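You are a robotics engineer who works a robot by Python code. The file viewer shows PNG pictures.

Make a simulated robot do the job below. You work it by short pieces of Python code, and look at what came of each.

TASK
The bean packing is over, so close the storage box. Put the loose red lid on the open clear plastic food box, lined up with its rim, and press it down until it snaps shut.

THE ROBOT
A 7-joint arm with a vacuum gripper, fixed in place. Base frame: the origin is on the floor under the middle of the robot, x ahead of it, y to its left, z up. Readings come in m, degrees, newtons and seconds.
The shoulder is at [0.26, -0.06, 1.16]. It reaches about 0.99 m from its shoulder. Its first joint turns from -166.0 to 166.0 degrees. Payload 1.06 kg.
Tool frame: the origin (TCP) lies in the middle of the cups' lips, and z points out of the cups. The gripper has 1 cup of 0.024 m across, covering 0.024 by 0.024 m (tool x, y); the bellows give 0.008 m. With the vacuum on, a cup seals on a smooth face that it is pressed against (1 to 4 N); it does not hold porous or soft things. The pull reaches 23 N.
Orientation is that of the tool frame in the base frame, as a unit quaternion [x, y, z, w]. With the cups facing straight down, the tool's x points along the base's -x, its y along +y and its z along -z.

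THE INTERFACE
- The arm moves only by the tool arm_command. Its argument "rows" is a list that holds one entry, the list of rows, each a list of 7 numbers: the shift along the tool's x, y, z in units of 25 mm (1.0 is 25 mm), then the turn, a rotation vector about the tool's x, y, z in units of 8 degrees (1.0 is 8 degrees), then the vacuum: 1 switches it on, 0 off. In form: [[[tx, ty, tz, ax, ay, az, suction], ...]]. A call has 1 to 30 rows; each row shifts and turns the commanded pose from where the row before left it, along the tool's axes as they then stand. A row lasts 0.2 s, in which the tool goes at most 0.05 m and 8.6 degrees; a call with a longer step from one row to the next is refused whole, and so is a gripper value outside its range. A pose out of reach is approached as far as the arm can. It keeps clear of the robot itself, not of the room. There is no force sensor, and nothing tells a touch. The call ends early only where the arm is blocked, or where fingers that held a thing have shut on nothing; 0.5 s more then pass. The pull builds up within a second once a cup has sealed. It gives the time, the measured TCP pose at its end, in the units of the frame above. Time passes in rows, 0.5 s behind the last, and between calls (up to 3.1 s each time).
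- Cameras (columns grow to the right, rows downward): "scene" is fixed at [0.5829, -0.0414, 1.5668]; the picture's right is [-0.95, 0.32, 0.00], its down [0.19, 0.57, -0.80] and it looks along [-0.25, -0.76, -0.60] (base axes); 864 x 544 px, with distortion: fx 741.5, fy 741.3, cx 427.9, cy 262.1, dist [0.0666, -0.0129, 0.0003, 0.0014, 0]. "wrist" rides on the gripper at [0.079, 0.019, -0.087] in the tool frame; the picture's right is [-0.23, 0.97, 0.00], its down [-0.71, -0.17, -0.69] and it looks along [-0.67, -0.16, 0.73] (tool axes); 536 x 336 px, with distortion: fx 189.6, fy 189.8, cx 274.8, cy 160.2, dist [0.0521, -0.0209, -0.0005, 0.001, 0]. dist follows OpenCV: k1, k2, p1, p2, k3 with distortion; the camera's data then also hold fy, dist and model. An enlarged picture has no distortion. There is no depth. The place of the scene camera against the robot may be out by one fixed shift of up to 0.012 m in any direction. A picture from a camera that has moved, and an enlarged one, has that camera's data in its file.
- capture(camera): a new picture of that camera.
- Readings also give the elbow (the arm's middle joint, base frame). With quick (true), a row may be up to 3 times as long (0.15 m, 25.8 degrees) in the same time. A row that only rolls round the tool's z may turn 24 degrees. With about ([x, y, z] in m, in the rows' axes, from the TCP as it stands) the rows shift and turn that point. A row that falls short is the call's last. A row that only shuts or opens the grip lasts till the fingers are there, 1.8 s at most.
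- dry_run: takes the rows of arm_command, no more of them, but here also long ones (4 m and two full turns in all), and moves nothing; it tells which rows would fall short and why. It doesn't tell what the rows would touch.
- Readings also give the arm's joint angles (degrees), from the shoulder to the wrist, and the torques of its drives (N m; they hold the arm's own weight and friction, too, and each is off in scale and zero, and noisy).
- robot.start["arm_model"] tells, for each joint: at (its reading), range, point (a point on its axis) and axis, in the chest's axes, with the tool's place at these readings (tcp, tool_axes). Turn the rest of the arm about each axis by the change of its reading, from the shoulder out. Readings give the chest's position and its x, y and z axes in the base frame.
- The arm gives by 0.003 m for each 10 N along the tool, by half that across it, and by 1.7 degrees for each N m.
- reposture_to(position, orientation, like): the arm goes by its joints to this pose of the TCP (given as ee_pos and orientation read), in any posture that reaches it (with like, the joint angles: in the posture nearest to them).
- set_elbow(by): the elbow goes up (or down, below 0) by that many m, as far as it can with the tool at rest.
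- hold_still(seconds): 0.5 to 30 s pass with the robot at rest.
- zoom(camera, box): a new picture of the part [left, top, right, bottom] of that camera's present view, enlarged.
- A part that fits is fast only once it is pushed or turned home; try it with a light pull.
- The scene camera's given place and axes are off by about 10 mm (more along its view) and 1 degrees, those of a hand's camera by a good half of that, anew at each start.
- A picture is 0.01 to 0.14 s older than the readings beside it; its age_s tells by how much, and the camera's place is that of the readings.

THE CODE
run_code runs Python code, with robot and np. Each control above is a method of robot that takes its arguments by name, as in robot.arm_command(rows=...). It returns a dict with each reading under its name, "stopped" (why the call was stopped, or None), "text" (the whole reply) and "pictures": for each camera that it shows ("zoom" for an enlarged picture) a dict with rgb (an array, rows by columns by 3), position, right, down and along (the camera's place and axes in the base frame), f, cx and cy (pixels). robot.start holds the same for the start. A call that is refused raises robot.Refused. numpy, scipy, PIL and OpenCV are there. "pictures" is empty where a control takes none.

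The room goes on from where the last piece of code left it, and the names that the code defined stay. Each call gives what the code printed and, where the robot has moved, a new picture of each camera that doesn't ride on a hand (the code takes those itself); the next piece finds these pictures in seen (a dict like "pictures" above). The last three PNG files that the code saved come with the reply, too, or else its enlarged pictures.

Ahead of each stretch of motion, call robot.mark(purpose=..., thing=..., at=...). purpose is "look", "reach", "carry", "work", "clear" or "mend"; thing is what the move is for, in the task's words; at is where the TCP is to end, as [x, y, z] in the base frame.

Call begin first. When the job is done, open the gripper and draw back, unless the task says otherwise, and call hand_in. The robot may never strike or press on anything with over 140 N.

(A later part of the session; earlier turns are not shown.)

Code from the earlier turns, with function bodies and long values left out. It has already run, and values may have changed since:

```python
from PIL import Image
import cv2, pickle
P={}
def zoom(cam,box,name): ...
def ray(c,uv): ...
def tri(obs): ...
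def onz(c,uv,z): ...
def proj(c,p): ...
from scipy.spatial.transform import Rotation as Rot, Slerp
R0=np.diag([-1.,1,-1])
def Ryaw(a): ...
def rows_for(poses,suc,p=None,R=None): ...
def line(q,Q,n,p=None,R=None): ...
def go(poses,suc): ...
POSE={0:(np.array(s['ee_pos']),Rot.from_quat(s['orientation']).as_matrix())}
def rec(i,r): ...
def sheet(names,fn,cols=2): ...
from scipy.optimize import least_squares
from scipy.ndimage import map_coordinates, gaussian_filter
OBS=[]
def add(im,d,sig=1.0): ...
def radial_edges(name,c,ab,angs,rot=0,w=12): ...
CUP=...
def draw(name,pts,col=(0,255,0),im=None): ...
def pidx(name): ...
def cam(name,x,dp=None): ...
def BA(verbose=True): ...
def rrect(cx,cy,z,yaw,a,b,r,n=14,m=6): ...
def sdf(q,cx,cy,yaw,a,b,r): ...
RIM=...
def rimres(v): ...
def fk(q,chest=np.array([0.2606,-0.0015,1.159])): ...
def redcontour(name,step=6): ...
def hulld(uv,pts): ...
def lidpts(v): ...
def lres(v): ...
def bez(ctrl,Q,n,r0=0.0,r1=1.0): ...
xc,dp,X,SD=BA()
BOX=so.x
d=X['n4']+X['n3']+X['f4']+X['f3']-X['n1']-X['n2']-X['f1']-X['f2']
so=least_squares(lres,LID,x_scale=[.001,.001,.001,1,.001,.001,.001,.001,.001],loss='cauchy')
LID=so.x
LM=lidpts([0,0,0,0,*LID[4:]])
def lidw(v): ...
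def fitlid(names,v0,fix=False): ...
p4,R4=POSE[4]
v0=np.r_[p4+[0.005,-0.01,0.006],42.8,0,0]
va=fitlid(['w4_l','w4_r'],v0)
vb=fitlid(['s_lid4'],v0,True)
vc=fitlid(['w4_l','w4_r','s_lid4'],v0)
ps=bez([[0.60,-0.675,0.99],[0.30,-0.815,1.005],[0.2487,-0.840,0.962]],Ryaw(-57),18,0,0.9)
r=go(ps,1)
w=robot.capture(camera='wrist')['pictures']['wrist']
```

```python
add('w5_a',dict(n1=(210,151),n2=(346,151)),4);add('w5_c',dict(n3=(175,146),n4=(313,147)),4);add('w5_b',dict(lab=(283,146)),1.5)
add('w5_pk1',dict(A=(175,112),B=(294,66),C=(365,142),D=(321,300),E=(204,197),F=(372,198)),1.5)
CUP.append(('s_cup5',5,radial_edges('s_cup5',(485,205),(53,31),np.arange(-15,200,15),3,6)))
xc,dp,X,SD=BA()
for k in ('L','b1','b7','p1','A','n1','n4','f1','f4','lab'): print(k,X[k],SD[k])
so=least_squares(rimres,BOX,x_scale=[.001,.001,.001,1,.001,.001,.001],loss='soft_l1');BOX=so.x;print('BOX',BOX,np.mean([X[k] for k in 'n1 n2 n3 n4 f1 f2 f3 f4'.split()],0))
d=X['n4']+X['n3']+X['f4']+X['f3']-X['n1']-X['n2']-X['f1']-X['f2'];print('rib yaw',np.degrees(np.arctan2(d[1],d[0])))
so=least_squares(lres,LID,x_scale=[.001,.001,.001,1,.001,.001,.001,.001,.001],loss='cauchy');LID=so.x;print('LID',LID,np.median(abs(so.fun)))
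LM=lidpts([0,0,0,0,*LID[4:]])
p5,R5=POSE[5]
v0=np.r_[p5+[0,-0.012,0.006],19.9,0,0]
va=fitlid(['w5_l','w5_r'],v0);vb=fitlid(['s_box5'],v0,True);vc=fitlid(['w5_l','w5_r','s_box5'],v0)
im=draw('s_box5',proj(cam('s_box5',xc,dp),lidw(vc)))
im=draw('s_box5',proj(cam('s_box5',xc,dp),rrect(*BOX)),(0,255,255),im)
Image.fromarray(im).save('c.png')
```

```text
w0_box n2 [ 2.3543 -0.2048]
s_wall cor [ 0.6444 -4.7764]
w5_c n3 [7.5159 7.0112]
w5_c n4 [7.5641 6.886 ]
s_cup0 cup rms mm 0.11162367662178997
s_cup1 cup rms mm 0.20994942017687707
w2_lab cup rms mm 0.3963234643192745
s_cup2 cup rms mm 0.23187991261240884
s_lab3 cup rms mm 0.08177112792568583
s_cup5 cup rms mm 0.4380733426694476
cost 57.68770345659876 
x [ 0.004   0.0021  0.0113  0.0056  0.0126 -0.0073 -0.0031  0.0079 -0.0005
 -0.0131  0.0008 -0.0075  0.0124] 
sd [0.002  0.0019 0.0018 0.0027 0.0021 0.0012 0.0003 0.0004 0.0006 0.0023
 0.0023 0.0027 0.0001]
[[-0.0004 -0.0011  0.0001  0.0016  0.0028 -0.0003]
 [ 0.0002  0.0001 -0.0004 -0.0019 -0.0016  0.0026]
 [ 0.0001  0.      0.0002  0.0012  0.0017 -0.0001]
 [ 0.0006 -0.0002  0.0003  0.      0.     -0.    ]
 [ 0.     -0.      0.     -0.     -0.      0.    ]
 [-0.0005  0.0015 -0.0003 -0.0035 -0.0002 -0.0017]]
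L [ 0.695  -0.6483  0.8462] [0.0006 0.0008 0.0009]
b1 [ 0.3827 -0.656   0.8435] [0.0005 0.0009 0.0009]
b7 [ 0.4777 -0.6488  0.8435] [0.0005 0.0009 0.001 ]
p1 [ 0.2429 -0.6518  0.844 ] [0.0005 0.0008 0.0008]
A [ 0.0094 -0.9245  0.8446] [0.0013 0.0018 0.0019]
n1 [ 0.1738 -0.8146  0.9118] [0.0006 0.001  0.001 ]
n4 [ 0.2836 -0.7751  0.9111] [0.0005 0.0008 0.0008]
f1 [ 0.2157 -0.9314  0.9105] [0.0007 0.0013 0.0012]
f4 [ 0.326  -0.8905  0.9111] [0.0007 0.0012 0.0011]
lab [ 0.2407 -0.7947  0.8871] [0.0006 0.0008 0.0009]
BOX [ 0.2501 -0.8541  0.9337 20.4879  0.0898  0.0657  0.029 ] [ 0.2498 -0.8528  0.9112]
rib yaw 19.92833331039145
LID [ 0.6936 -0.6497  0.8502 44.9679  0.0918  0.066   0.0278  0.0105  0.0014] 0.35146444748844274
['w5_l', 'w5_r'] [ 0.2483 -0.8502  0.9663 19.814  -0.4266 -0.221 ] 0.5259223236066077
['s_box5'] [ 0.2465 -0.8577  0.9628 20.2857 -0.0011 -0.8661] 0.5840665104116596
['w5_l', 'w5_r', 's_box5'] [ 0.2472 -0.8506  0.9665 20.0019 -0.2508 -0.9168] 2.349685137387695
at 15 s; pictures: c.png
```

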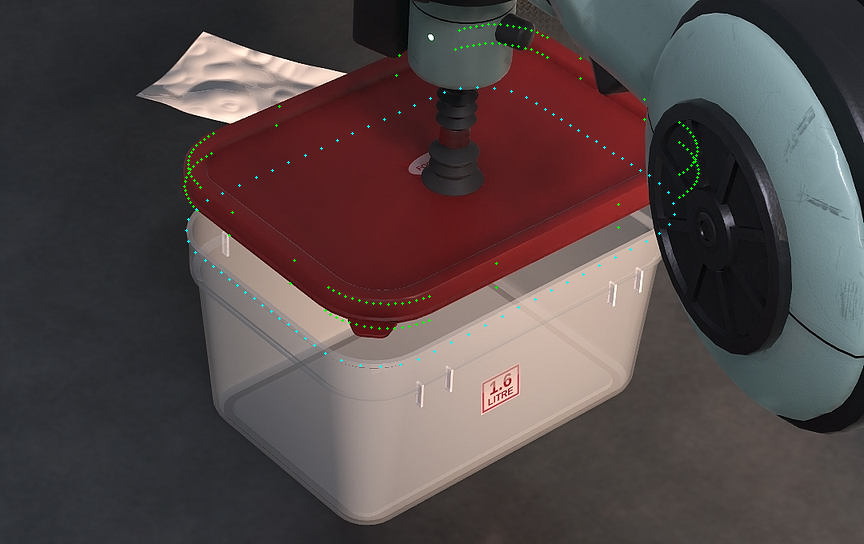

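```python
for n in ('w0_box','w1_box','w2_lid','w3_lab','w4_l','w5_l'):
    p,R=POSE[pidx(n)];c=P[n];print(n,R.T@(c['position']-p),R.T@c['along'],R.T@c['right'])
zoom('scene',[388,262,532,352],'s_low5')
def crops(lst,fn,h=24,k=7,cols=4):
    ims=[]
    for n,(u,v) in lst:
        u,v=int(u),int(v)
        a=cv2.copyMakeBorder(P[n]['rgb'],h,h,h,h,cv2.BORDER_CONSTANT)[v:v+2*h,u:u+2*h]
        a=cv2.resize(a,None,fx=k,fy=k,interpolation=cv2.INTER_CUBIC)
        cv2.putText(a,f'{n} {u-h},{v-h}',(3,14),0,0.5,(0,255,0),1);ims.append(a)
    while len(ims)%cols: ims.append(np.zeros_like(ims[0]))
    Image.fromarray(np.vstack([np.hstack(ims[i:i+cols]) for i in range(0,len(ims),cols)])).save(fn)
c=cam('s_low5',xc,dp)
crops([('s_low5',proj(c,X[k])[0]) for k in ('n1','n2','n3','n4')]+[('w1_boxa',(222,111)),('w1_boxa',(291,138)),('w1_boxb',(330,193)),('w1_boxb',(384,214)),('w5_a',(210,151)),('w5_a',(346,151)),('w5_c',(175,146)),('w5_c',(313,147))],'a.png',30,5)
```

```text
w0_box [ 0.0769  0.0198 -0.0878] [-0.6669 -0.1596  0.7278] [-0.2338  0.9723 -0.001 ]
w1_box [ 0.0793  0.0212 -0.0862] [-0.6654 -0.163   0.7285] [-0.2381  0.9713 -0.0001]
w2_lid [ 0.0777  0.0189 -0.0867] [-0.6647 -0.1596  0.73  ] [-0.2351  0.972  -0.0015]
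w3_lab [ 0.0777  0.0199 -0.0872] [-0.665  -0.1589  0.7298] [-0.2348  0.9721 -0.0023]
w4_l [ 0.0775  0.0201 -0.0872] [-0.6655 -0.1624  0.7286] [-0.2359  0.9718  0.0013]
w5_l [ 0.0802  0.02   -0.0854] [-0.666  -0.1625  0.7281] [-0.2368  0.9715  0.0002]
s_low5 4455.0 239.4 2.3 (544, 864, 3)
at 15 s; pictures: s_low5.png, a.png
```

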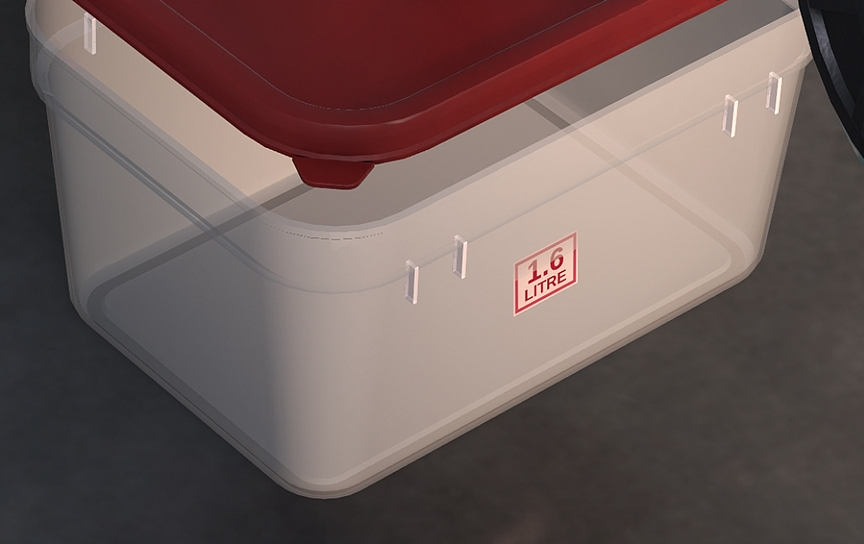

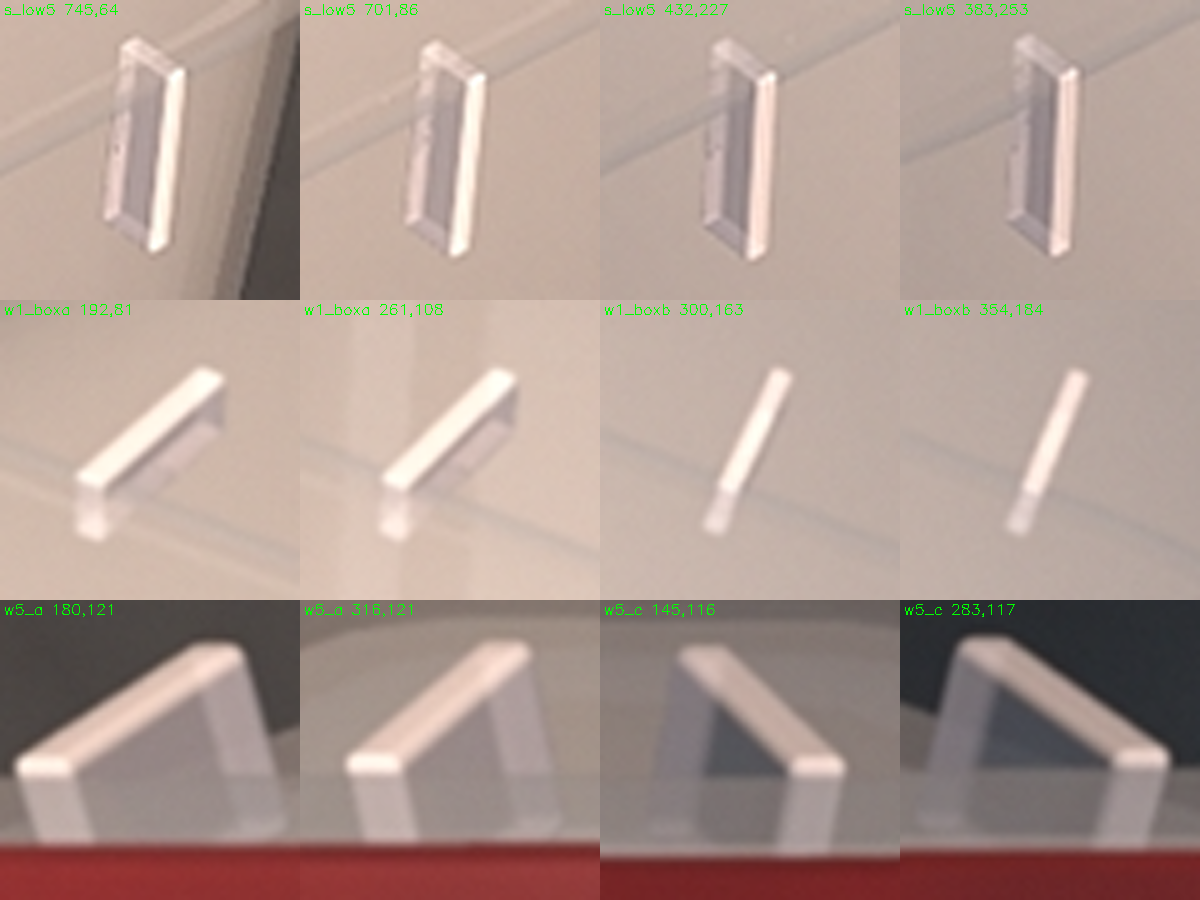

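```python
OBS[:]=[o for o in OBS if not(o[0] in('w5_a','w5_c'))]
def addrib(im,k,o,t,b,sig): add(im,{k+'t':np.array(o)+np.array(t)/5-0.4,k+'b':np.array(o)+np.array(b)/5-0.4},sig)
addrib('s_low5','n1',(745,64),(177,74),(157,250),.8);addrib('s_low5','n2',(701,86),(177,79),(158,254),.8);addrib('s_low5','n3',(432,227),(167,78),(157,257),.8);addrib('s_low5','n4',(383,253),(168,74),(159,253),.8)
addrib('w1_boxa','n1',(192,81),(90,182),(211,73),.7);addrib('w1_boxa','n2',(261,108),(94,185),(205,73),.7);addrib('w1_boxb','n3',(300,163),(129,188),(183,72),.7);addrib('w1_boxb','n4',(354,184),(132,191),(179,73),.7)
addrib('w5_a','n1',(180,121),(44,166),(217,48),1);addrib('w5_a','n2',(316,121),(73,166),(207,46),1);addrib('w5_c','n3',(145,116),(218,166),(103,50),1);addrib('w5_c','n4',(283,117),(243,158),(85,41),1)
def orth(c):
    U,_,Vt=np.linalg.svd(np.c_[c['right'],c['down'],c['along']]);return U@Vt
WN={0:'w0_box',1:'w1_box',2:'w2_lid',3:'w3_lab',4:'w4_l',5:'w5_l'}
Hp=np.mean([POSE[i][1].T@(P[n]['position']-POSE[i][0]) for i,n in WN.items()],0)
HR=Rot.from_matrix([POSE[i][1].T@orth(P[n]) for i,n in WN.items()]).mean().as_matrix()
def avgpose(i):
    Rc=orth(P[WN[i]])@HR.T;R=Rot.from_matrix([Rc,POSE[i][1]]).mean().as_matrix()
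    return (POSE[i][0]+P[WN[i]]['position']-R@Hp)/2,R
def subcontour(name,step):
    c=redcontour(name,1);a=gaussian_filter(P[name]['rgb'].astype(float),(.6,.6,0));m=a[...,0]-a[...,1];out=[]
    for i in range(4,len(c)-4,step):
        t=c[i+4]-c[i-4]
        if not 4<np.linalg.norm(t)<13: continue
        n=np.array([-t[1],t[0]])/np.linalg.norm(t);ss=np.arange(-3,3.01,.1);q=c[i]+ss[:,None]*n
        pr=map_coordinates(m,[q[:,1],q[:,0]],order=1);g=np.abs(np.gradient(pr))**2
        out.append(c[i]+n*(g@ss)/g.sum())
    return np.array(out)
SC={}
for n,pts in (('s_lid',lidpts(LID)),('w1_lid',lidpts(LID)),('w2_lid',lidpts(LID)),('w5_l',lidw(va)),('w5_r',lidw(va)),('s_box5',lidw(vb)),('s_lid4',lidw(fitlid(['s_lid4'],np.r_[p4+[0.005,-0.01,0.006],42.8,0,0],True)))):
    e=subcontour(n,10);SC[n]=e[np.abs(hulld(proj(cam(n,xc,dp),pts),e))<3.5];print(n,len(e),len(SC[n]))
def ring(a,b,r,z,m=8):
    an=np.linspace(0,np.pi/2,m+1);o=[]
    for sx,sy in ((1,1),(-1,1),(-1,-1),(1,-1)): o.append(np.c_[sx*(a-r+r*np.cos(an)),sy*(b-r+r*np.sin(an)),np.full(m+1,z)])
    return np.vstack(o)
def lidmodel(a,b,r,h,d1,d2,h2):
    return np.vstack([ring(a,b,r,0),ring(a,b,r,0.001),ring(a-d1,b-d1,r-d1,h-h2),ring(a-d1-d2,b-d1-d2,r-d1-d2,h)])
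def joint(intr=1e-5):
    n=len(WN);AP=[avgpose(i) for i in range(n)]
    keys=sorted({o[1] for o in OBS});keys=[k for k in keys if sum(o[1]==k for o in OBS)>1];ki={k:i for i,k in enumerate(keys)}
    X0=np.array([tri([(cam(o[0],xc,dp),o[2]) for o in OBS if o[1]==k])[0] for k in keys])
    G={}
    for im,k,uv,sig in OBS:
        if k in ki: G.setdefault(im,[]).append((ki[k],*uv,sig))
    G={k:np.array(v) for k,v in G.items()}
    init=dict(x=xc.copy(),k=np.zeros(6),rc=np.array([0.0125,0.]),dp=np.zeros(6*n),lm=np.array([.0932,.0673,.029,.0105,.001,.002,.002]),lt=np.array([.693,-.648,.841,np.radians(44.8)]),lh=np.array([.0098,-.0065,-.004,0,0,np.radians(76.8)]),X=X0.ravel())
    sl={};i=0
    for k,v in init.items(): sl[k]=slice(i,i+len(v));i+=len(v)
    def poses(v):
        d=v[sl['dp']].reshape(n,6);return [(AP[i][0]+d[i,:3],Rot.from_rotvec(d[i,3:]).as_matrix()@AP[i][1]) for i in range(n)]
    MS=orth(P['s_lid'])
    def mk(v):
        x=v[sl['x']];kk=v[sl['k']];T=poses(v);Ms=MS@Rot.from_rotvec(x[3:6]).as_matrix();Mw=HR@Rot.from_rotvec(x[9:12]).as_matrix()
        def C(name,pose=None):
            c=dict(P[name])
            if name[0]=='s': c['position']=c['position']+x[:3];M=Ms;k3=kk[:3]
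            else:
                p,R=T[pidx(name)] if pose is None else pose;c['position']=p+R@(Hp+HR@x[6:9]);M=R@Mw;k3=kk[3:]
            c['cx']+=c['f']*k3[1];c['cy']+=c['f']*k3[2];c['f']*=1+k3[0]
            c['right'],c['down'],c['along']=M.T;return c
        return C,T
    def inhand(v,T):
        lh=v[sl['lh']];Ry=T[1]@R0;return T[0]+Ry@lh[:3],Ry@Rot.from_euler('zyx',lh[:2:-1]).as_matrix()
    def res(v,det=False):
        C,T=mk(v);X=v[sl['X']].reshape(-1,3);x=v[sl['x']];r=[];rc,zc=v[sl['rc']]
        for im,g in G.items():
            e=(proj(C(im),X[g[:,0].astype(int)])-g[:,1:3]);r.append((e/g[:,3:]).ravel())
            if det:
                for gg,ee in zip(g,e):
                    if abs(ee).max()>1.6*gg[3]: print(im,keys[int(gg[0])],ee)
        for im,i,e in CUP:
            c=C(im);p,R=T[i];p=p+R[:,2]*zc
            d=np.outer((e[:,0]-c['cx'])/c['f'],c['right'])+np.outer((e[:,1]-c['cy'])/c['f'],c['down'])+c['along']
            t=((p-c['position'])@R[:,2])/(d@R[:,2]);ee=(np.linalg.norm(c['position']+d*t[:,None]-p,axis=1)-rc)/0.0004;r.append(ee)
            if det: print(im,'cup rms mm %.2f'%(np.sqrt(np.mean(ee**2))*0.4))
        lm=v[sl['lm']];M=lidmodel(*lm);lt=v[sl['lt']]
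        for im,e in SC.items():
            if im in('s_lid','w1_lid','w2_lid'): W=M@Rot.from_euler('z',lt[3]).as_matrix().T+lt[:3]
            else:
                p,R=inhand(v,T[pidx(im) if im[0]=='w' else int(im[-1])]);W=M@R.T+p
            ee=hulld(proj(C(im),W),e);r.append(ee/1.5)
            if det: print(im,'sil rms px %.2f'%np.sqrt(np.mean(ee**2)))
        for grp,sg in ((['n1t','n2t','n3t','n4t'],.0002),(['n1b','n2b','n3b','n4b'],.0002),('n1 n2 n3 n4 f1 f2 f3 f4'.split(),.0007),([f'b{i}' for i in range(1,8)],.0005)):
            z=X[[ki[k] for k in grp],2];r.append((z-z.mean())/sg)
        d=v[sl['dp']].reshape(n,6)
        r+=[x[:3]/0.012,x[3:6]/0.017,x[6:9]/0.006,x[9:12]/0.01,v[sl['k']]/intr,[(rc-.012)/.001,zc/.001],d[:,:3].ravel()/.0007,d[:,3:].ravel()/.002,(lm[4:]-[.001,.002,.002])/.001,v[sl['lh']][3:5]/.01]
        return np.concatenate(r)
    sol=least_squares(res,np.concatenate(list(init.values())),x_scale=0.001,loss='soft_l1',f_scale=1.5,max_nfev=25)
    v=sol.x;res(v,True);sd=np.sqrt(np.diag(np.linalg.pinv(sol.jac.T@sol.jac)));print('cost',sol.cost)
    for k in ('x','k','rc','lm','lt','lh'): print(k,v[sl[k]],'\n   sd',sd[sl[k]])
    print(v[sl['dp']].reshape(n,6))
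    C,T=mk(v);X=dict(zip(keys,v[sl['X']].reshape(-1,3)))
    p,R=inhand(v,T[-1]);print('lid now',p,Rot.from_matrix(R).as_euler('zyx',degrees=True),'tcp',T[-1][0])
    print('rib centre',np.mean([X[k] for k in 'n1 n2 n3 n4 f1 f2 f3 f4'.split()],0))
    d=X['n4t']+X['n3t']+X['n4b']+X['n3b']-X['n1t']-X['n2t']-X['n1b']-X['n2b'];print('rib yaw',np.degrees(np.arctan2(d[1],d[0])))
    for k in 'n1t n2t n3t n4t n1b n4b n1 n4 f1 f4 lab'.split(): print(k,X[k],Rot.from_euler('z',Rot.from_matrix(R).as_euler('zyx')[0]).inv().apply(X[k]-p))
    return dict(C=C,T=T,X=X,lid=(p,R),M=lidmodel(*v[sl['lm']]),v=v,sl=sl,inhand=inhand)
import time;t0=time.time()
J=joint();print(time.time()-t0)
```

```text
['s_lid4'] [ 0.6596 -0.6627  0.9427 43.2199  0.0022  0.0012] 0.6323032426650457
s_lid 104 104
w1_lid 99 83
w2_lid 137 113
w5_l 111 80
w5_r 103 73
s_box5 120 73
s_lid4 184 103
s_cup0 cup rms mm 0.08
s_cup1 cup rms mm 0.08
w2_lab cup rms mm 0.06
s_cup2 cup rms mm 0.17
s_lab3 cup rms mm 0.07
s_cup5 cup rms mm 0.13
s_lid sil rms px 0.23
w1_lid sil rms px 0.43
w2_lid sil rms px 0.24
w5_l sil rms px 0.47
w5_r sil rms px 0.59
s_box5 sil rms px 1.12
s_lid4 sil rms px 0.38
cost 51.33157413689029
x [ 0.0056  0.0021  0.0102  0.0065  0.0143 -0.0078 -0.0039  0.0079 -0.0009
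 -0.0114  0.001  -0.0071] 
   sd [0.0013 0.0012 0.0015 0.0014 0.0016 0.001  0.0002 0.0007 0.0008 0.0017
 0.0015 0.0018]
k [-0.  0. -0.  0.  0. -0.] 
   sd [0. 0. 0. 0. 0. 0.]
rc [0.0125 0.0002] 
   sd [0.0001 0.001 ]
lm [0.0935 0.0676 0.0296 0.0105 0.0013 0.002  0.0015] 
   sd [0.0002 0.0001 0.0003 0.0006 0.0002 0.0008 0.0005]
lt [ 0.6932 -0.65    0.8397  0.7846] 
   sd [0.0005 0.0006 0.0012 0.0022]
lh [ 0.0111 -0.0079 -0.0059  0.0031 -0.0008  1.3415] 
   sd [0.0002 0.0002 0.001  0.0021 0.0019 0.002 ]
[[-0.0002 -0.0004  0.0001  0.      0.0002 -0.0003]
 [ 0.0007 -0.0001 -0.0001  0.0003  0.0001  0.0004]
 [ 0.0003 -0.0002 -0.0006 -0.0003  0.0003  0.0002]
 [ 0.0001 -0.0001  0.0001  0.      0.     -0.    ]
 [-0.0004  0.0003  0.0007 -0.0015  0.0003  0.0006]
 [-0.0006  0.0005 -0.0001  0.0007 -0.0013 -0.0007]]
lid now [ 0.2481 -0.852   0.9576] [19.9703 -0.3836 -0.1474] tcp [ 0.2487 -0.8383  0.9635]
rib centre [ 0.2491 -0.8545  0.91  ]
rib yaw 20.048122624682716
n1t [ 0.1723 -0.8157  0.9153] [-0.0589  0.06   -0.0423]
n2t [ 0.1863 -0.8107  0.9153] [-0.044   0.0599 -0.0423]
n3t [ 0.2687 -0.7805  0.9153] [ 0.0438  0.0601 -0.0424]
n4t [ 0.2828 -0.7754  0.9153] [ 0.0587  0.0601 -0.0423]
n1b [ 0.1722 -0.8157  0.9045] [-0.059   0.06   -0.0532]
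n4b [ 0.2828 -0.7753  0.9045] [ 0.0588  0.0602 -0.0532]
n1 [ 0.1728 -0.817   0.91  ] [-0.0588  0.0586 -0.0476]
n4 [ 0.2835 -0.7767  0.9101] [ 0.059   0.0587 -0.0475]
f1 [ 0.2148 -0.9326  0.9098] [-0.0588 -0.0644 -0.0479]
f4 [ 0.3255 -0.8918  0.91  ] [ 0.0591 -0.0639 -0.0476]
lab [ 0.2404 -0.7963  0.886 ] [ 0.0118  0.055  -0.0717]
7.348135471343994
at 15 s; pictures: none, as the robot has not moved
```

```python
C=J['C']
def rect(name,z,half=(0.105,0.08),k=5000,cen=(0.2491,-0.8545),yaw=20.05):
    xs=np.arange(-half[0],half[0],1/k);ys=np.arange(half[1],-half[1],-1/k);gx,gy=np.meshgrid(xs,ys)
    W=Rot.from_euler('z',yaw,degrees=True).apply(np.c_[gx.ravel(),gy.ravel(),np.zeros(gx.size)])+[*cen,z]
    uv=proj(C(name),W).astype(np.float32)
    im=cv2.remap(P[name]['rgb'],uv[:,0].reshape(gx.shape),uv[:,1].reshape(gx.shape),cv2.INTER_CUBIC)
    for p in rrect(0,0,0,0,0.0905,0.0645,0.0265): cv2.circle(im,(int(round((p[0]+half[0])*k)),int(round((half[1]-p[1])*k))),1,(0,255,0),-1)
    return im
def rimres2(v):
    return np.concatenate([sdf(np.array([onz(C(n),uv,v[2]) for uv in pts]),v[0],v[1],*v[3:]) for n,pts in RIM.items()])*1000
so=least_squares(rimres2,BOX,x_scale=[.001,.001,.001,1,.001,.001,.001],loss='soft_l1');print(so.x)
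Image.fromarray(rect('s_box2',0.9335)).save('a.png')
Image.fromarray(rect('w1_box',0.9335)).save('b.png')
Image.fromarray(rect('w0_box',0.9335)).save('c.png')
```

```text
[ 0.2494 -0.8552  0.9327 20.5798  0.0902  0.0657  0.0293]
at 15 s; pictures: a.png, b.png, c.png
```

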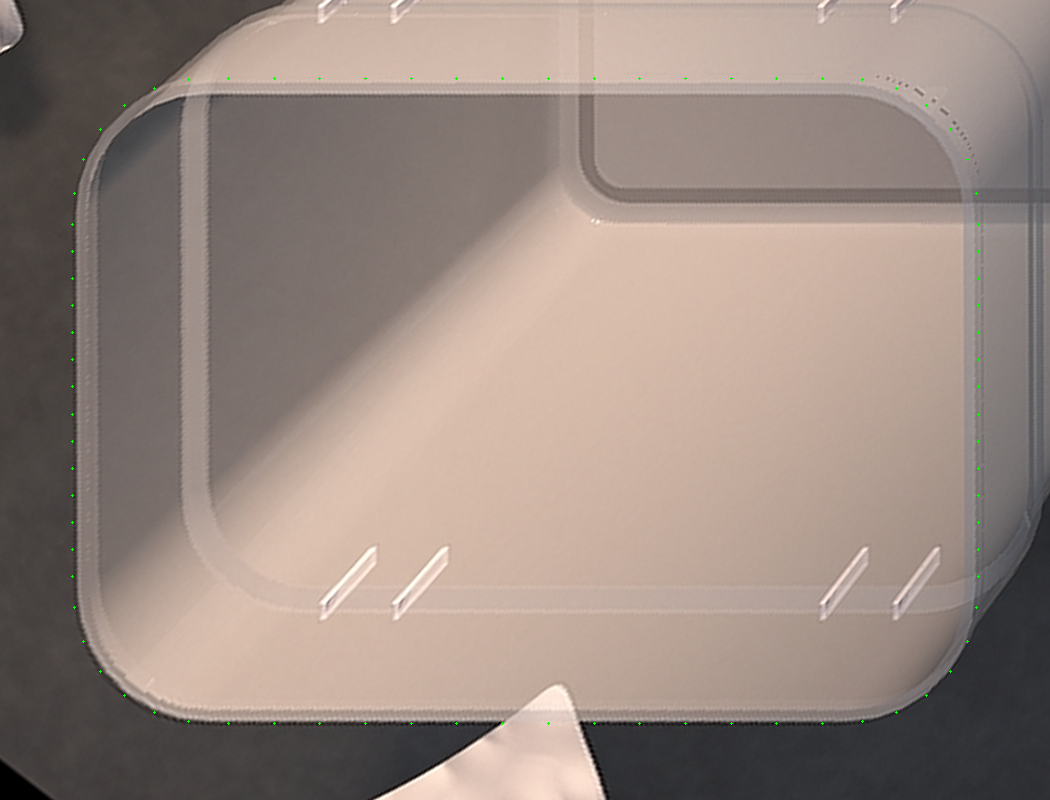

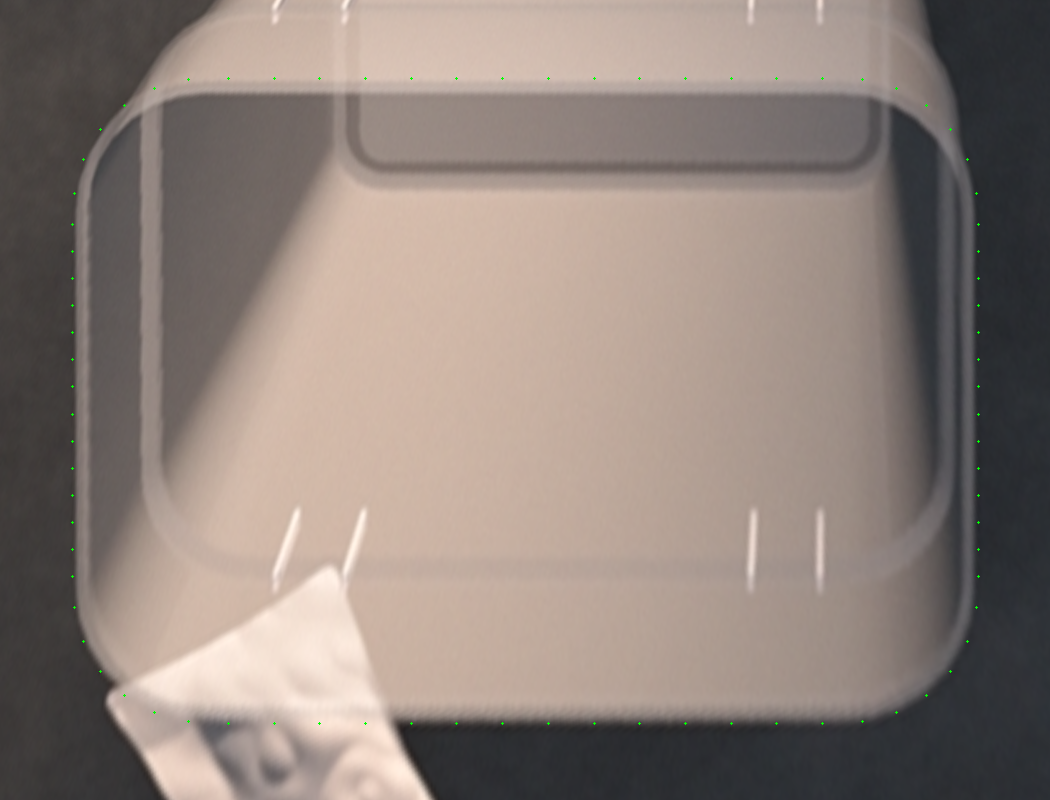

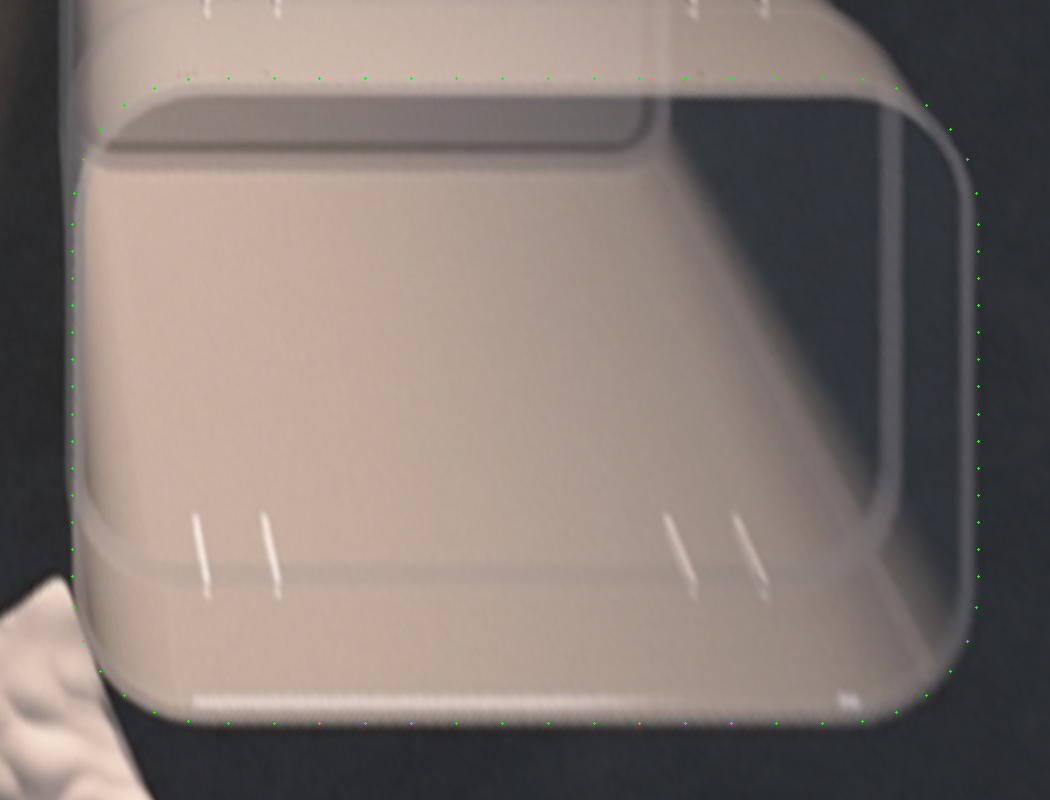

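```python
robot.mark(purpose='carry',thing='red lid',at=[0.2497,-0.8426,0.939])
Rf=Rot.from_rotvec(np.radians([0.15,0.25,0.05])).as_matrix()@Ryaw(-57)
r=go(bez([[0.2497,-0.8426,0.953],[0.2497,-0.8426,0.939]],Rf,5,0,0.7),1)
rec(6,r)
zoom('wrist',[125,10,215,66],'w6_a')
zoom('wrist',[240,10,330,66],'w6_b')
zoom('wrist',[330,10,420,66],'w6_c')
zoom('wrist',[70,20,290,225],'w6_l')
zoom('scene',[385,225,529,315],'s_cup6')
zoom('scene',[380,200,540,350],'s_box6')
sheet(['w6_a','w6_b','w6_c','w6_l'],'a.png')
```

```text
t: 16.0
ee_pos: [0.2499, -0.8411, 0.9407]
orientation: [0.477, 0.879, 0.0, -0.003]
joint angles: [85.5, 79.2, -0.8, 26.1, 0.6, 74.7, -28.9]
joint torques: [1.39, -16.95, 1.35, 0.1, 0.71, 0.02, -0.1]
elbow: [0.2914, -0.4726, 1.2001]
joints allow a turn about the tool's z of: [200.0, -150.0]
chest position: [0.2611, -0.0022, 1.1592]
chest axes: [[1.0, 0.0, -0.0006], [0.0, 1.0, 0.0009], [0.0006, -0.0009, 1.0]]
stopped None cmd [ 0.2497 -0.8426  0.939 ] rot err [ 0.0139  0.0521 -0.024 ]
w6_a 1149.1 887.1 886.1 (332, 536, 3)
w6_b 1144.2 207.9 887.2 (332, 536, 3)
w6_c 1147.1 -320.7 883.9 (332, 536, 3)
w6_l 312.4 419.8 225.6 (332, 536, 3)
s_cup6 4455.0 257.8 224.3 (544, 864, 3)
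s_box6 2690.7 315.8 225.2 (544, 864, 3)
at 16 s; pictures: scene, s_cup6.png, s_box6.png, a.png
```

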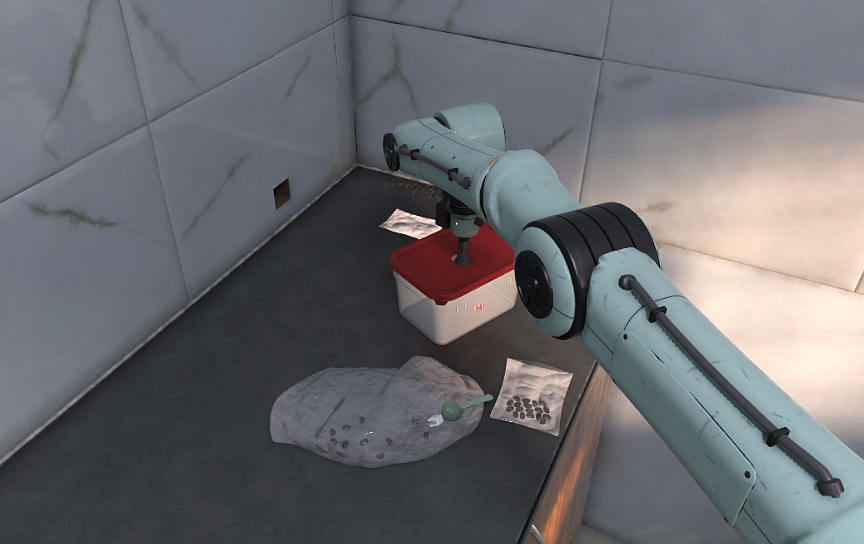

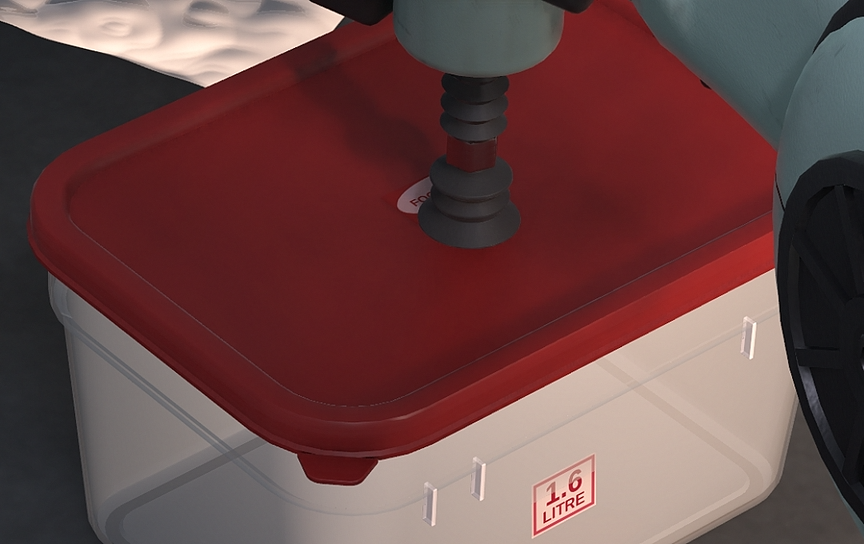

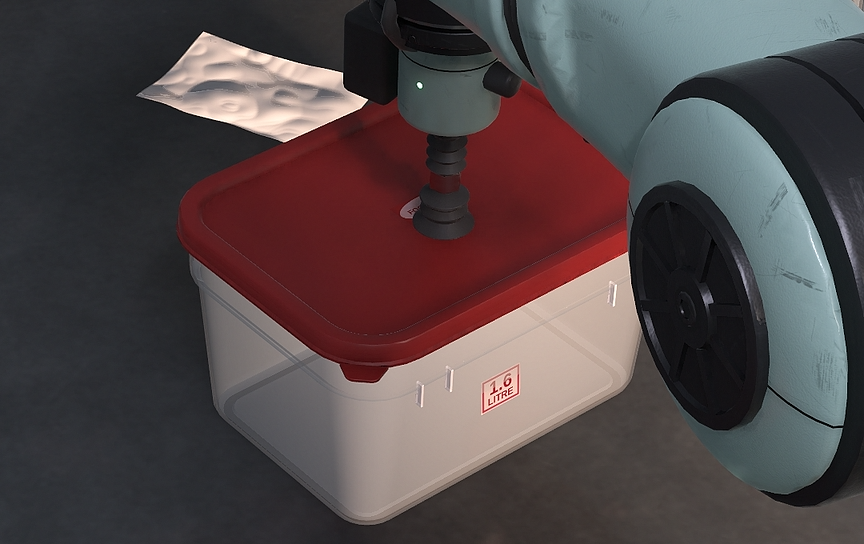

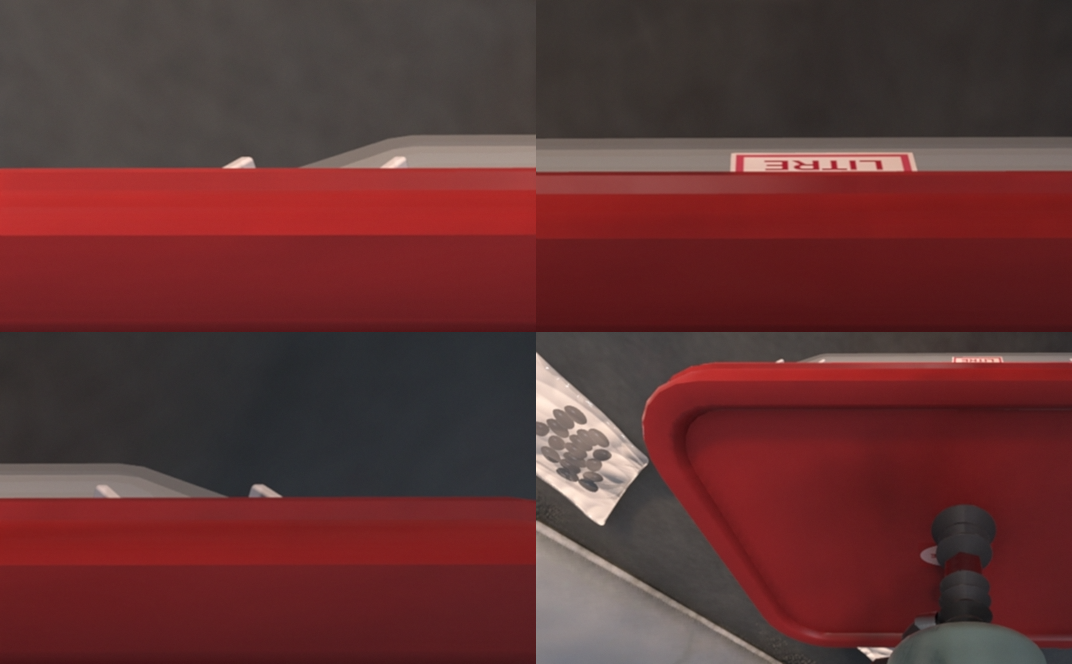

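```python
WN[6]='w6_l'
add('w6_a',dict(n1b=(246,157),n2b=(401,157)),1.2);add('w6_c',dict(n3b=(102,154),n4b=(257,153)),1.2)
add('w6_b',dict(lc1=(194,153),lc2=(379,152.5)),1);add('w5_b',dict(lc1=(201,127),lc2=(363,126.5)),1)
add('s_low5',dict(lc1=(577,283.5),lc2=(513.5,316.5)),1);add('w1_boxb',dict(lc1=(208,75.5),lc2=(283,105)),1)
CUP.append(('s_cup6',6,radial_edges('s_cup6',(469.5,217),(52,31),np.arange(-15,200,15),2,6)))
pl,Rl=J['inhand'](J['v'],avgpose(6))
for n in ('s_box6','w6_l'):
    e=subcontour(n,10);SC[n]=e[np.abs(hulld(proj(J['C'](n,avgpose(6)),J['M']@Rl.T+pl),e))<3];print(len(e),len(SC[n]))
J=joint()
```

```text
114 65
103 81
w1_boxb lc2 [0.7593 2.4296]
s_low5 lc2 [-1.8498 -0.2459]
w6_a n1b [ 3.424  -0.9217]
w6_c n3b [-2.6545 -1.4603]
w6_c n4b [-2.2852 -1.0593]
s_cup0 cup rms mm 0.07
s_cup1 cup rms mm 0.08
w2_lab cup rms mm 0.08
s_cup2 cup rms mm 0.17
s_lab3 cup rms mm 0.07
s_cup5 cup rms mm 0.17
s_cup6 cup rms mm 0.18
s_lid sil rms px 0.26
w1_lid sil rms px 0.47
w2_lid sil rms px 0.22
w5_l sil rms px 0.45
w5_r sil rms px 0.59
s_box5 sil rms px 1.21
s_lid4 sil rms px 0.37
s_box6 sil rms px 0.64
w6_l sil rms px 0.60
cost 84.89850267413536
x [ 0.0058  0.0021  0.0104  0.0063  0.0145 -0.0079 -0.004   0.0079 -0.001
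 -0.0114  0.0012 -0.0072] 
   sd [0.0013 0.0012 0.0015 0.0013 0.0014 0.001  0.0002 0.0007 0.0008 0.0016
 0.0015 0.0016]
k [-0.  0. -0.  0.  0. -0.] 
   sd [0. 0. 0. 0. 0. 0.]
rc [0.0125 0.0002] 
   sd [0.0001 0.001 ]
lm [0.0935 0.0677 0.0298 0.0101 0.0013 0.0019 0.0013] 
   sd [0.0002 0.0001 0.0003 0.0006 0.0001 0.0008 0.0005]
lt [ 0.6932 -0.6501  0.8396  0.7847] 
   sd [0.0004 0.0006 0.0012 0.0021]
lh [ 0.0111 -0.0079 -0.0057  0.002  -0.0005  1.3408] 
   sd [0.0002 0.0002 0.001  0.0018 0.0017 0.0018]
[[-0.0003 -0.0004  0.0001 -0.      0.0004 -0.0007]
 [ 0.0006 -0.0002 -0.0001  0.0002  0.0004  0.    ]
 [ 0.0003 -0.0003 -0.0007 -0.0004  0.0001  0.0002]
 [ 0.0001  0.     -0.      0.      0.     -0.    ]
 [-0.0004  0.0002  0.0004 -0.0009  0.0002  0.0008]
 [-0.0007  0.0001 -0.0004 -0.0001 -0.0013 -0.0006]
 [ 0.0003  0.0006  0.0007  0.0005 -0.0001  0.0006]]
lid now [ 0.2496 -0.854   0.9351] [19.9366  0.2685  0.1803] tcp [ 0.2502 -0.8404  0.9408]
rib centre [ 0.2489 -0.8548  0.9097]
rib yaw 20.070502907449924
n1t [ 0.1719 -0.8161  0.915 ] [-0.0601  0.0621 -0.0201]
n2t [ 0.186 -0.811  0.915] [-0.0452  0.0621 -0.0201]
n3t [ 0.2685 -0.7808  0.9149] [ 0.0427  0.0624 -0.0202]
n4t [ 0.2826 -0.7757  0.9149] [ 0.0577  0.0624 -0.0201]
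n1b [ 0.1718 -0.8161  0.9041] [-0.0603  0.0621 -0.031 ]
n4b [ 0.2827 -0.7756  0.9042] [ 0.0578  0.0624 -0.0309]
n1 [ 0.1725 -0.8173  0.9098] [-0.06    0.0608 -0.0253]
n4 [ 0.2833 -0.7769  0.9098] [ 0.0579  0.061  -0.0252]
f1 [ 0.2146 -0.9329  0.9095] [-0.0599 -0.0622 -0.0256]
f4 [ 0.3253 -0.8921  0.9098] [ 0.0581 -0.0617 -0.0253]
lab [ 0.2402 -0.7966  0.8856] [ 0.0107  0.0572 -0.0495]
at 16 s; pictures: none, as the robot has not moved
```

```python
robot.mark(purpose='work',thing='red lid',at=[0.249,-0.843,0.929])
Rf=Rot.from_rotvec(np.radians([0.08,0.12,0.08])).as_matrix()@Ryaw(-57)
ps=[(np.array([0.249,-0.843,z]),Rf) for z in (0.937,0.934,0.931,0.928,0.925,0.922,0.920,0.920)]
print(robot.dry_run(rows=[rows_for(ps,1)])['text'])
r=go(ps,1)
rec(7,r)
zoom('wrist',[125,10,215,66],'w7_a')
zoom('wrist',[240,10,330,66],'w7_b')
zoom('wrist',[330,10,420,66],'w7_c')
zoom('wrist',[70,20,290,225],'w7_l')
zoom('wrist',[270,20,490,225],'w7_r')
zoom('scene',[385,225,529,315],'s_cup7')
zoom('scene',[380,200,540,350],'s_box7')
sheet(['w7_a','w7_b','w7_c','w7_l'],'a.png')
```

```text
every row is in reach
t: 17.7
ee_pos: [0.2489, -0.8415, 0.9299]
orientation: [0.476, 0.88, -0.002, -0.002]
joint angles: [85.7, 80.8, -0.4, 24.6, 0.1, 74.5, -28.9]
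joint torques: [1.87, -4.22, 2.83, 5.2, 1.49, -0.14, -0.09]
elbow: [0.2924, -0.4724, 1.1878]
joints allow a turn about the tool's z of: [200.0, -150.0]
chest position: [0.261, -0.0009, 1.1599]
chest axes: [[1.0, 0.0, -0.0005], [0.0, 1.0, 0.0001], [0.0005, -0.0001, 1.0]]
stopped None cmd [ 0.249 -0.843  0.92 ] rot err [-0.172   0.1904  0.1016]
w7_a 1149.1 887.1 886.1 (332, 536, 3)
w7_b 1144.2 207.9 887.2 (332, 536, 3)
w7_c 1147.1 -320.7 883.9 (332, 536, 3)
w7_l 312.4 419.8 225.6 (332, 536, 3)
w7_r 312.4 100.1 225.6 (332, 536, 3)
s_cup7 4455.0 257.8 224.3 (544, 864, 3)
s_box7 2690.7 315.8 225.2 (544, 864, 3)
at 18 s; pictures: scene, s_cup7.png, s_box7.png, a.png
```

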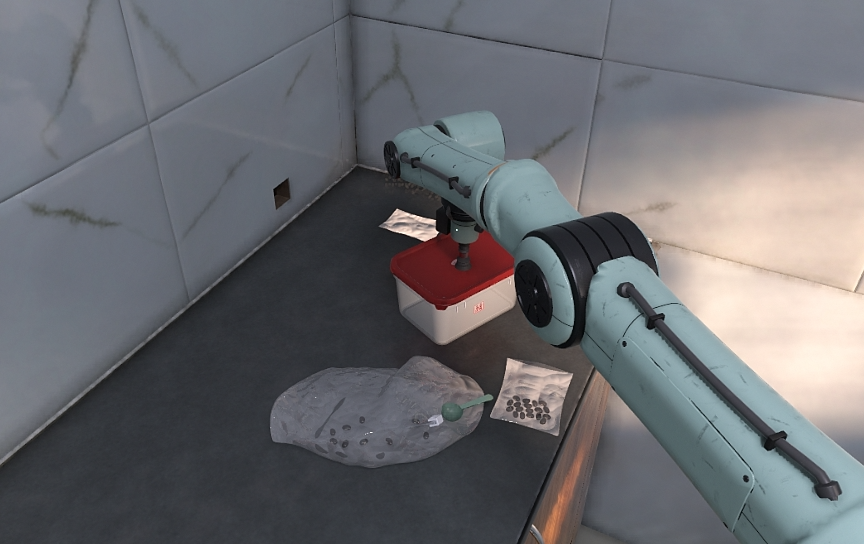

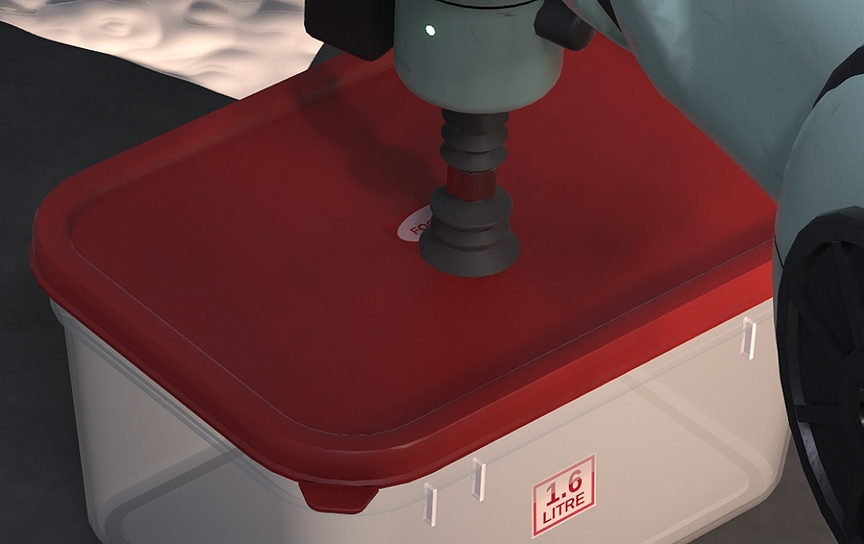

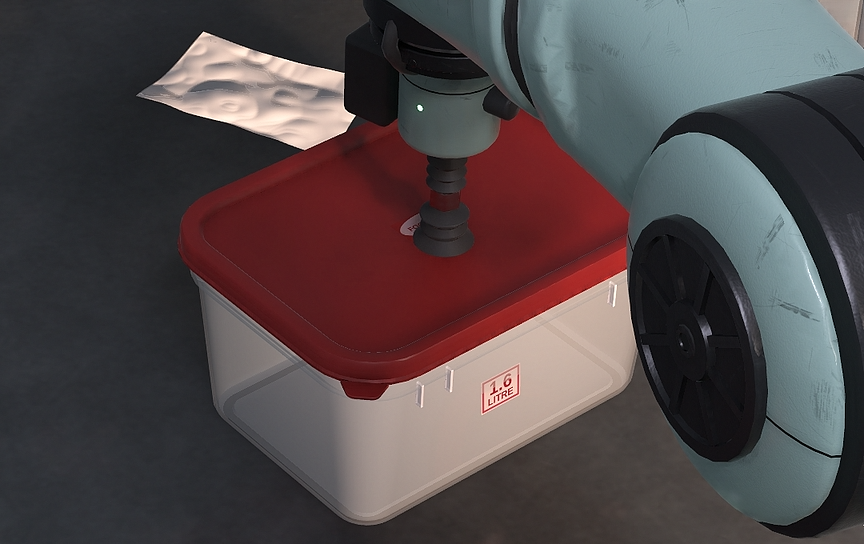

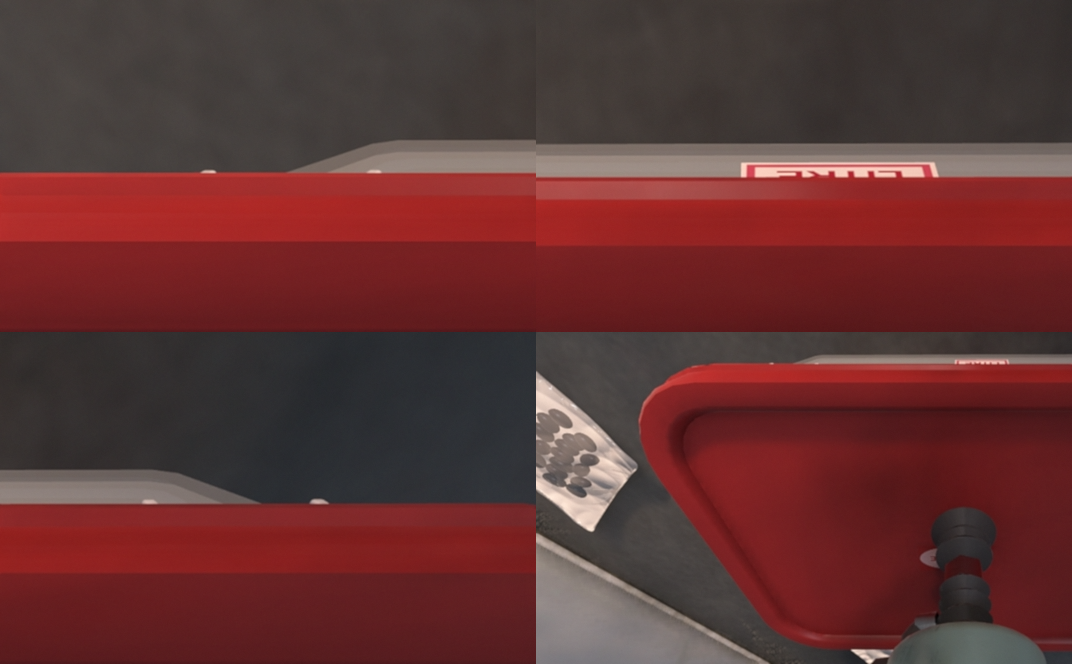

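```python
def lidz(name,z0=0.926):
    c=J['C'](name);e=subcontour(name,4);Rz=Rot.from_euler('z',20.0,degrees=True).as_matrix()
    def f(v,e): return hulld(proj(c,J['M']@(Rot.from_rotvec([v[2],v[3],0]).as_matrix()@Rz).T+[v[0],-0.8547,v[1]]),e)
    v=[0.249,z0,0,0]
    for th in (10,4,2.5):
        ee=e[np.abs(f(v,e))<th];v=least_squares(f,v,args=(ee,),x_scale=.001,loss='soft_l1').x
    print(name,'x,z',v[:2],'tilt',np.degrees(v[2:]),len(ee));return v
lidz('s_box6',0.935);lidz('s_box7')
robot.mark(purpose='work',thing='red lid',at=[0.249,-0.843,0.928])
ps=[(np.array([0.249,-0.843,z]),Rf) for z in (0.918,0.916,0.914,0.914)]
r=go(ps,1)
rec(8,r)
zoom('scene',[385,225,529,315],'s_cup8')
zoom('scene',[380,200,540,350],'s_box8')
lidz('s_box8')
```

```text
s_box6 x,z [0.2496 0.9347] tilt [0.1049 0.2176] 162
s_box7 x,z [0.2492 0.9262] tilt [-0.0314  0.0434] 159
t: 18.6
ee_pos: [0.2497, -0.841, 0.9271]
orientation: [0.477, 0.879, -0.003, -0.001]
joint angles: [85.7, 81.1, -0.3, 24.4, 0.1, 74.3, -28.9]
joint torques: [2.31, -1.24, 2.74, 6.53, 1.71, -0.26, -0.1]
elbow: [0.2912, -0.4713, 1.185]
joints allow a turn about the tool's z of: [200.0, -150.0]
chest position: [0.261, -0.0008, 1.1599]
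chest axes: [[1.0, 0.0, -0.0005], [0.0, 1.0, 0.0], [0.0005, 0.0, 1.0]]
stopped None cmd [ 0.249 -0.843  0.914] rot err [-0.3276  0.1445 -0.0536]
s_cup8 4455.0 257.8 224.3 (544, 864, 3)
s_box8 2690.7 315.8 225.2 (544, 864, 3)
s_box8 x,z [0.2492 0.9261] tilt [ 0.0501 -0.0072] 159
at 19 s; pictures: scene, s_cup8.png, s_box8.png
```

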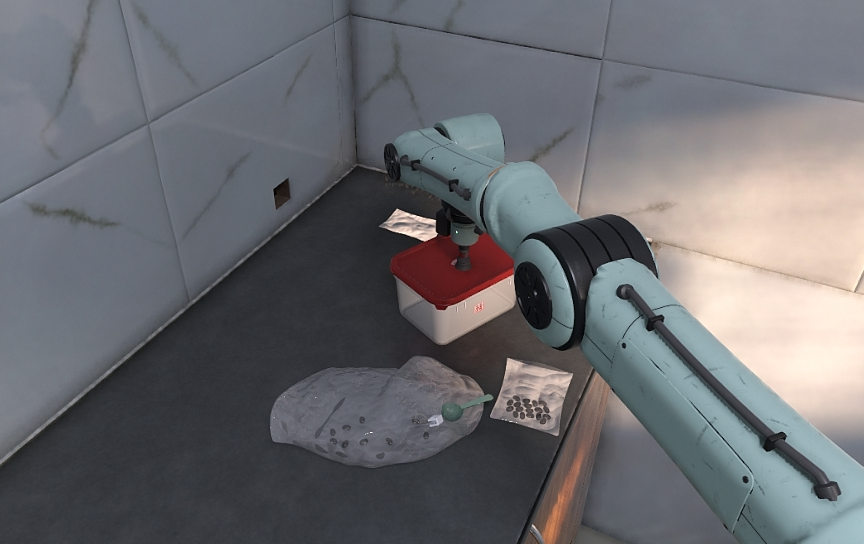

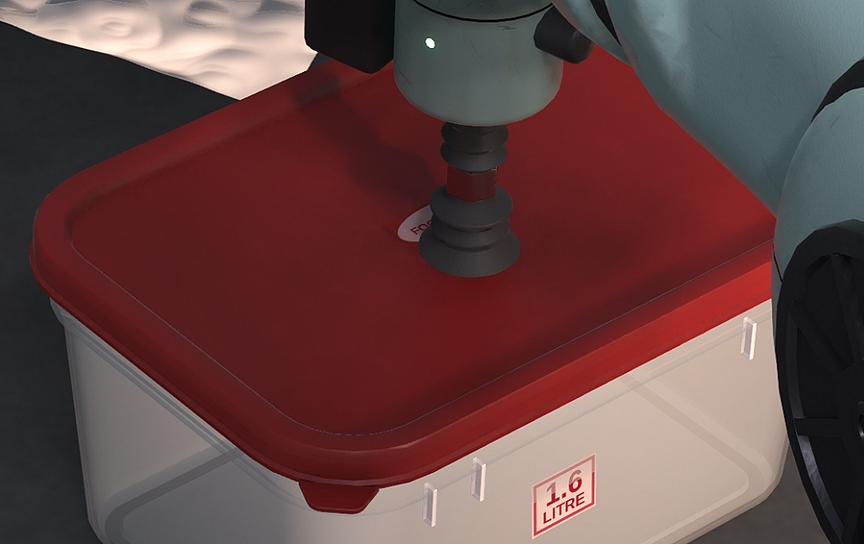

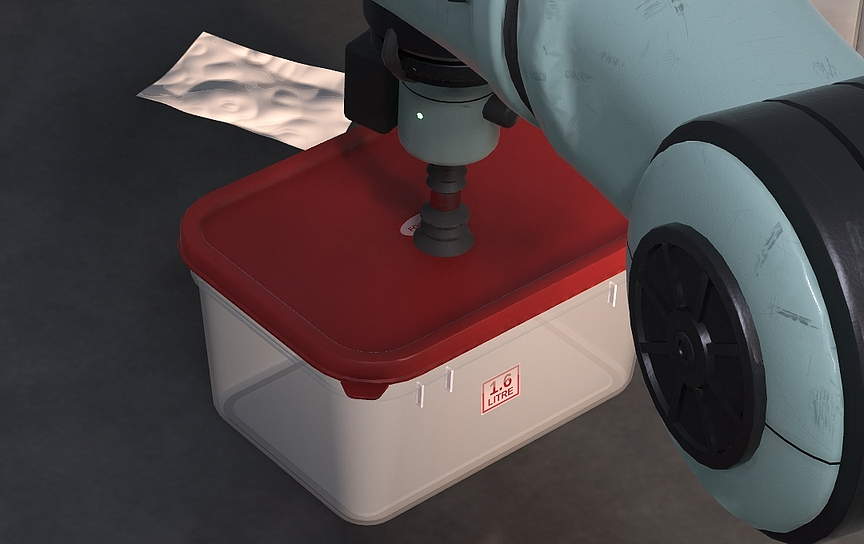

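```python
robot.mark(purpose='work',thing='red lid',at=[0.249,-0.843,0.937])
r=go(line([0.249,-0.843,0.936],Rf,6),1)
rec(9,r)
zoom('scene',[385,225,529,315],'s_cup9')
zoom('scene',[380,200,540,350],'s_box9')
lidz('s_box9',0.931)
def shift(a,b,box):
    x0,y0,x1,y1=box;t=P[a]['rgb'][y0:y1,x0:x1];m=cv2.matchTemplate(P[b]['rgb'],t,cv2.TM_CCOEFF_NORMED);_,mx,_,l=cv2.minMaxLoc(m);return l[0]-x0,l[1]-y0,round(mx,2)
print('box label',shift('s_box8','s_box9',(478,362,524,418)),'lid tab',shift('s_box8','s_box9',(330,360,400,405)))
```

```text
t: 20.4
ee_pos: [0.2503, -0.8422, 0.9371]
orientation: [0.477, 0.879, -0.001, -0.002]
joint angles: [85.7, 80.1, -0.3, 24.7, 0.0, 75.3, -28.8]
joint torques: [1.75, -17.23, 1.8, -0.55, 0.55, 0.12, -0.04]
elbow: [0.2887, -0.4733, 1.1934]
joints allow a turn about the tool's z of: [200.0, -150.0]
chest position: [0.2606, -0.0012, 1.1596]
chest axes: [[1.0, 0.0, -0.0007], [0.0, 1.0, 0.001], [0.0007, -0.001, 1.0]]
stopped None cmd [ 0.249 -0.843  0.936] rot err [-0.0715  0.1361 -0.0538]
s_cup9 4455.0 257.8 224.3 (544, 864, 3)
s_box9 2690.7 315.8 225.2 (544, 864, 3)
s_box9 x,z [0.2501 0.9302] tilt [ 0.6106 -4.7138] 73
box label (1, -22, 0.88) lid tab (0, -23, 0.98)
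at 20 s; pictures: scene, s_cup9.png, s_box9.png
```

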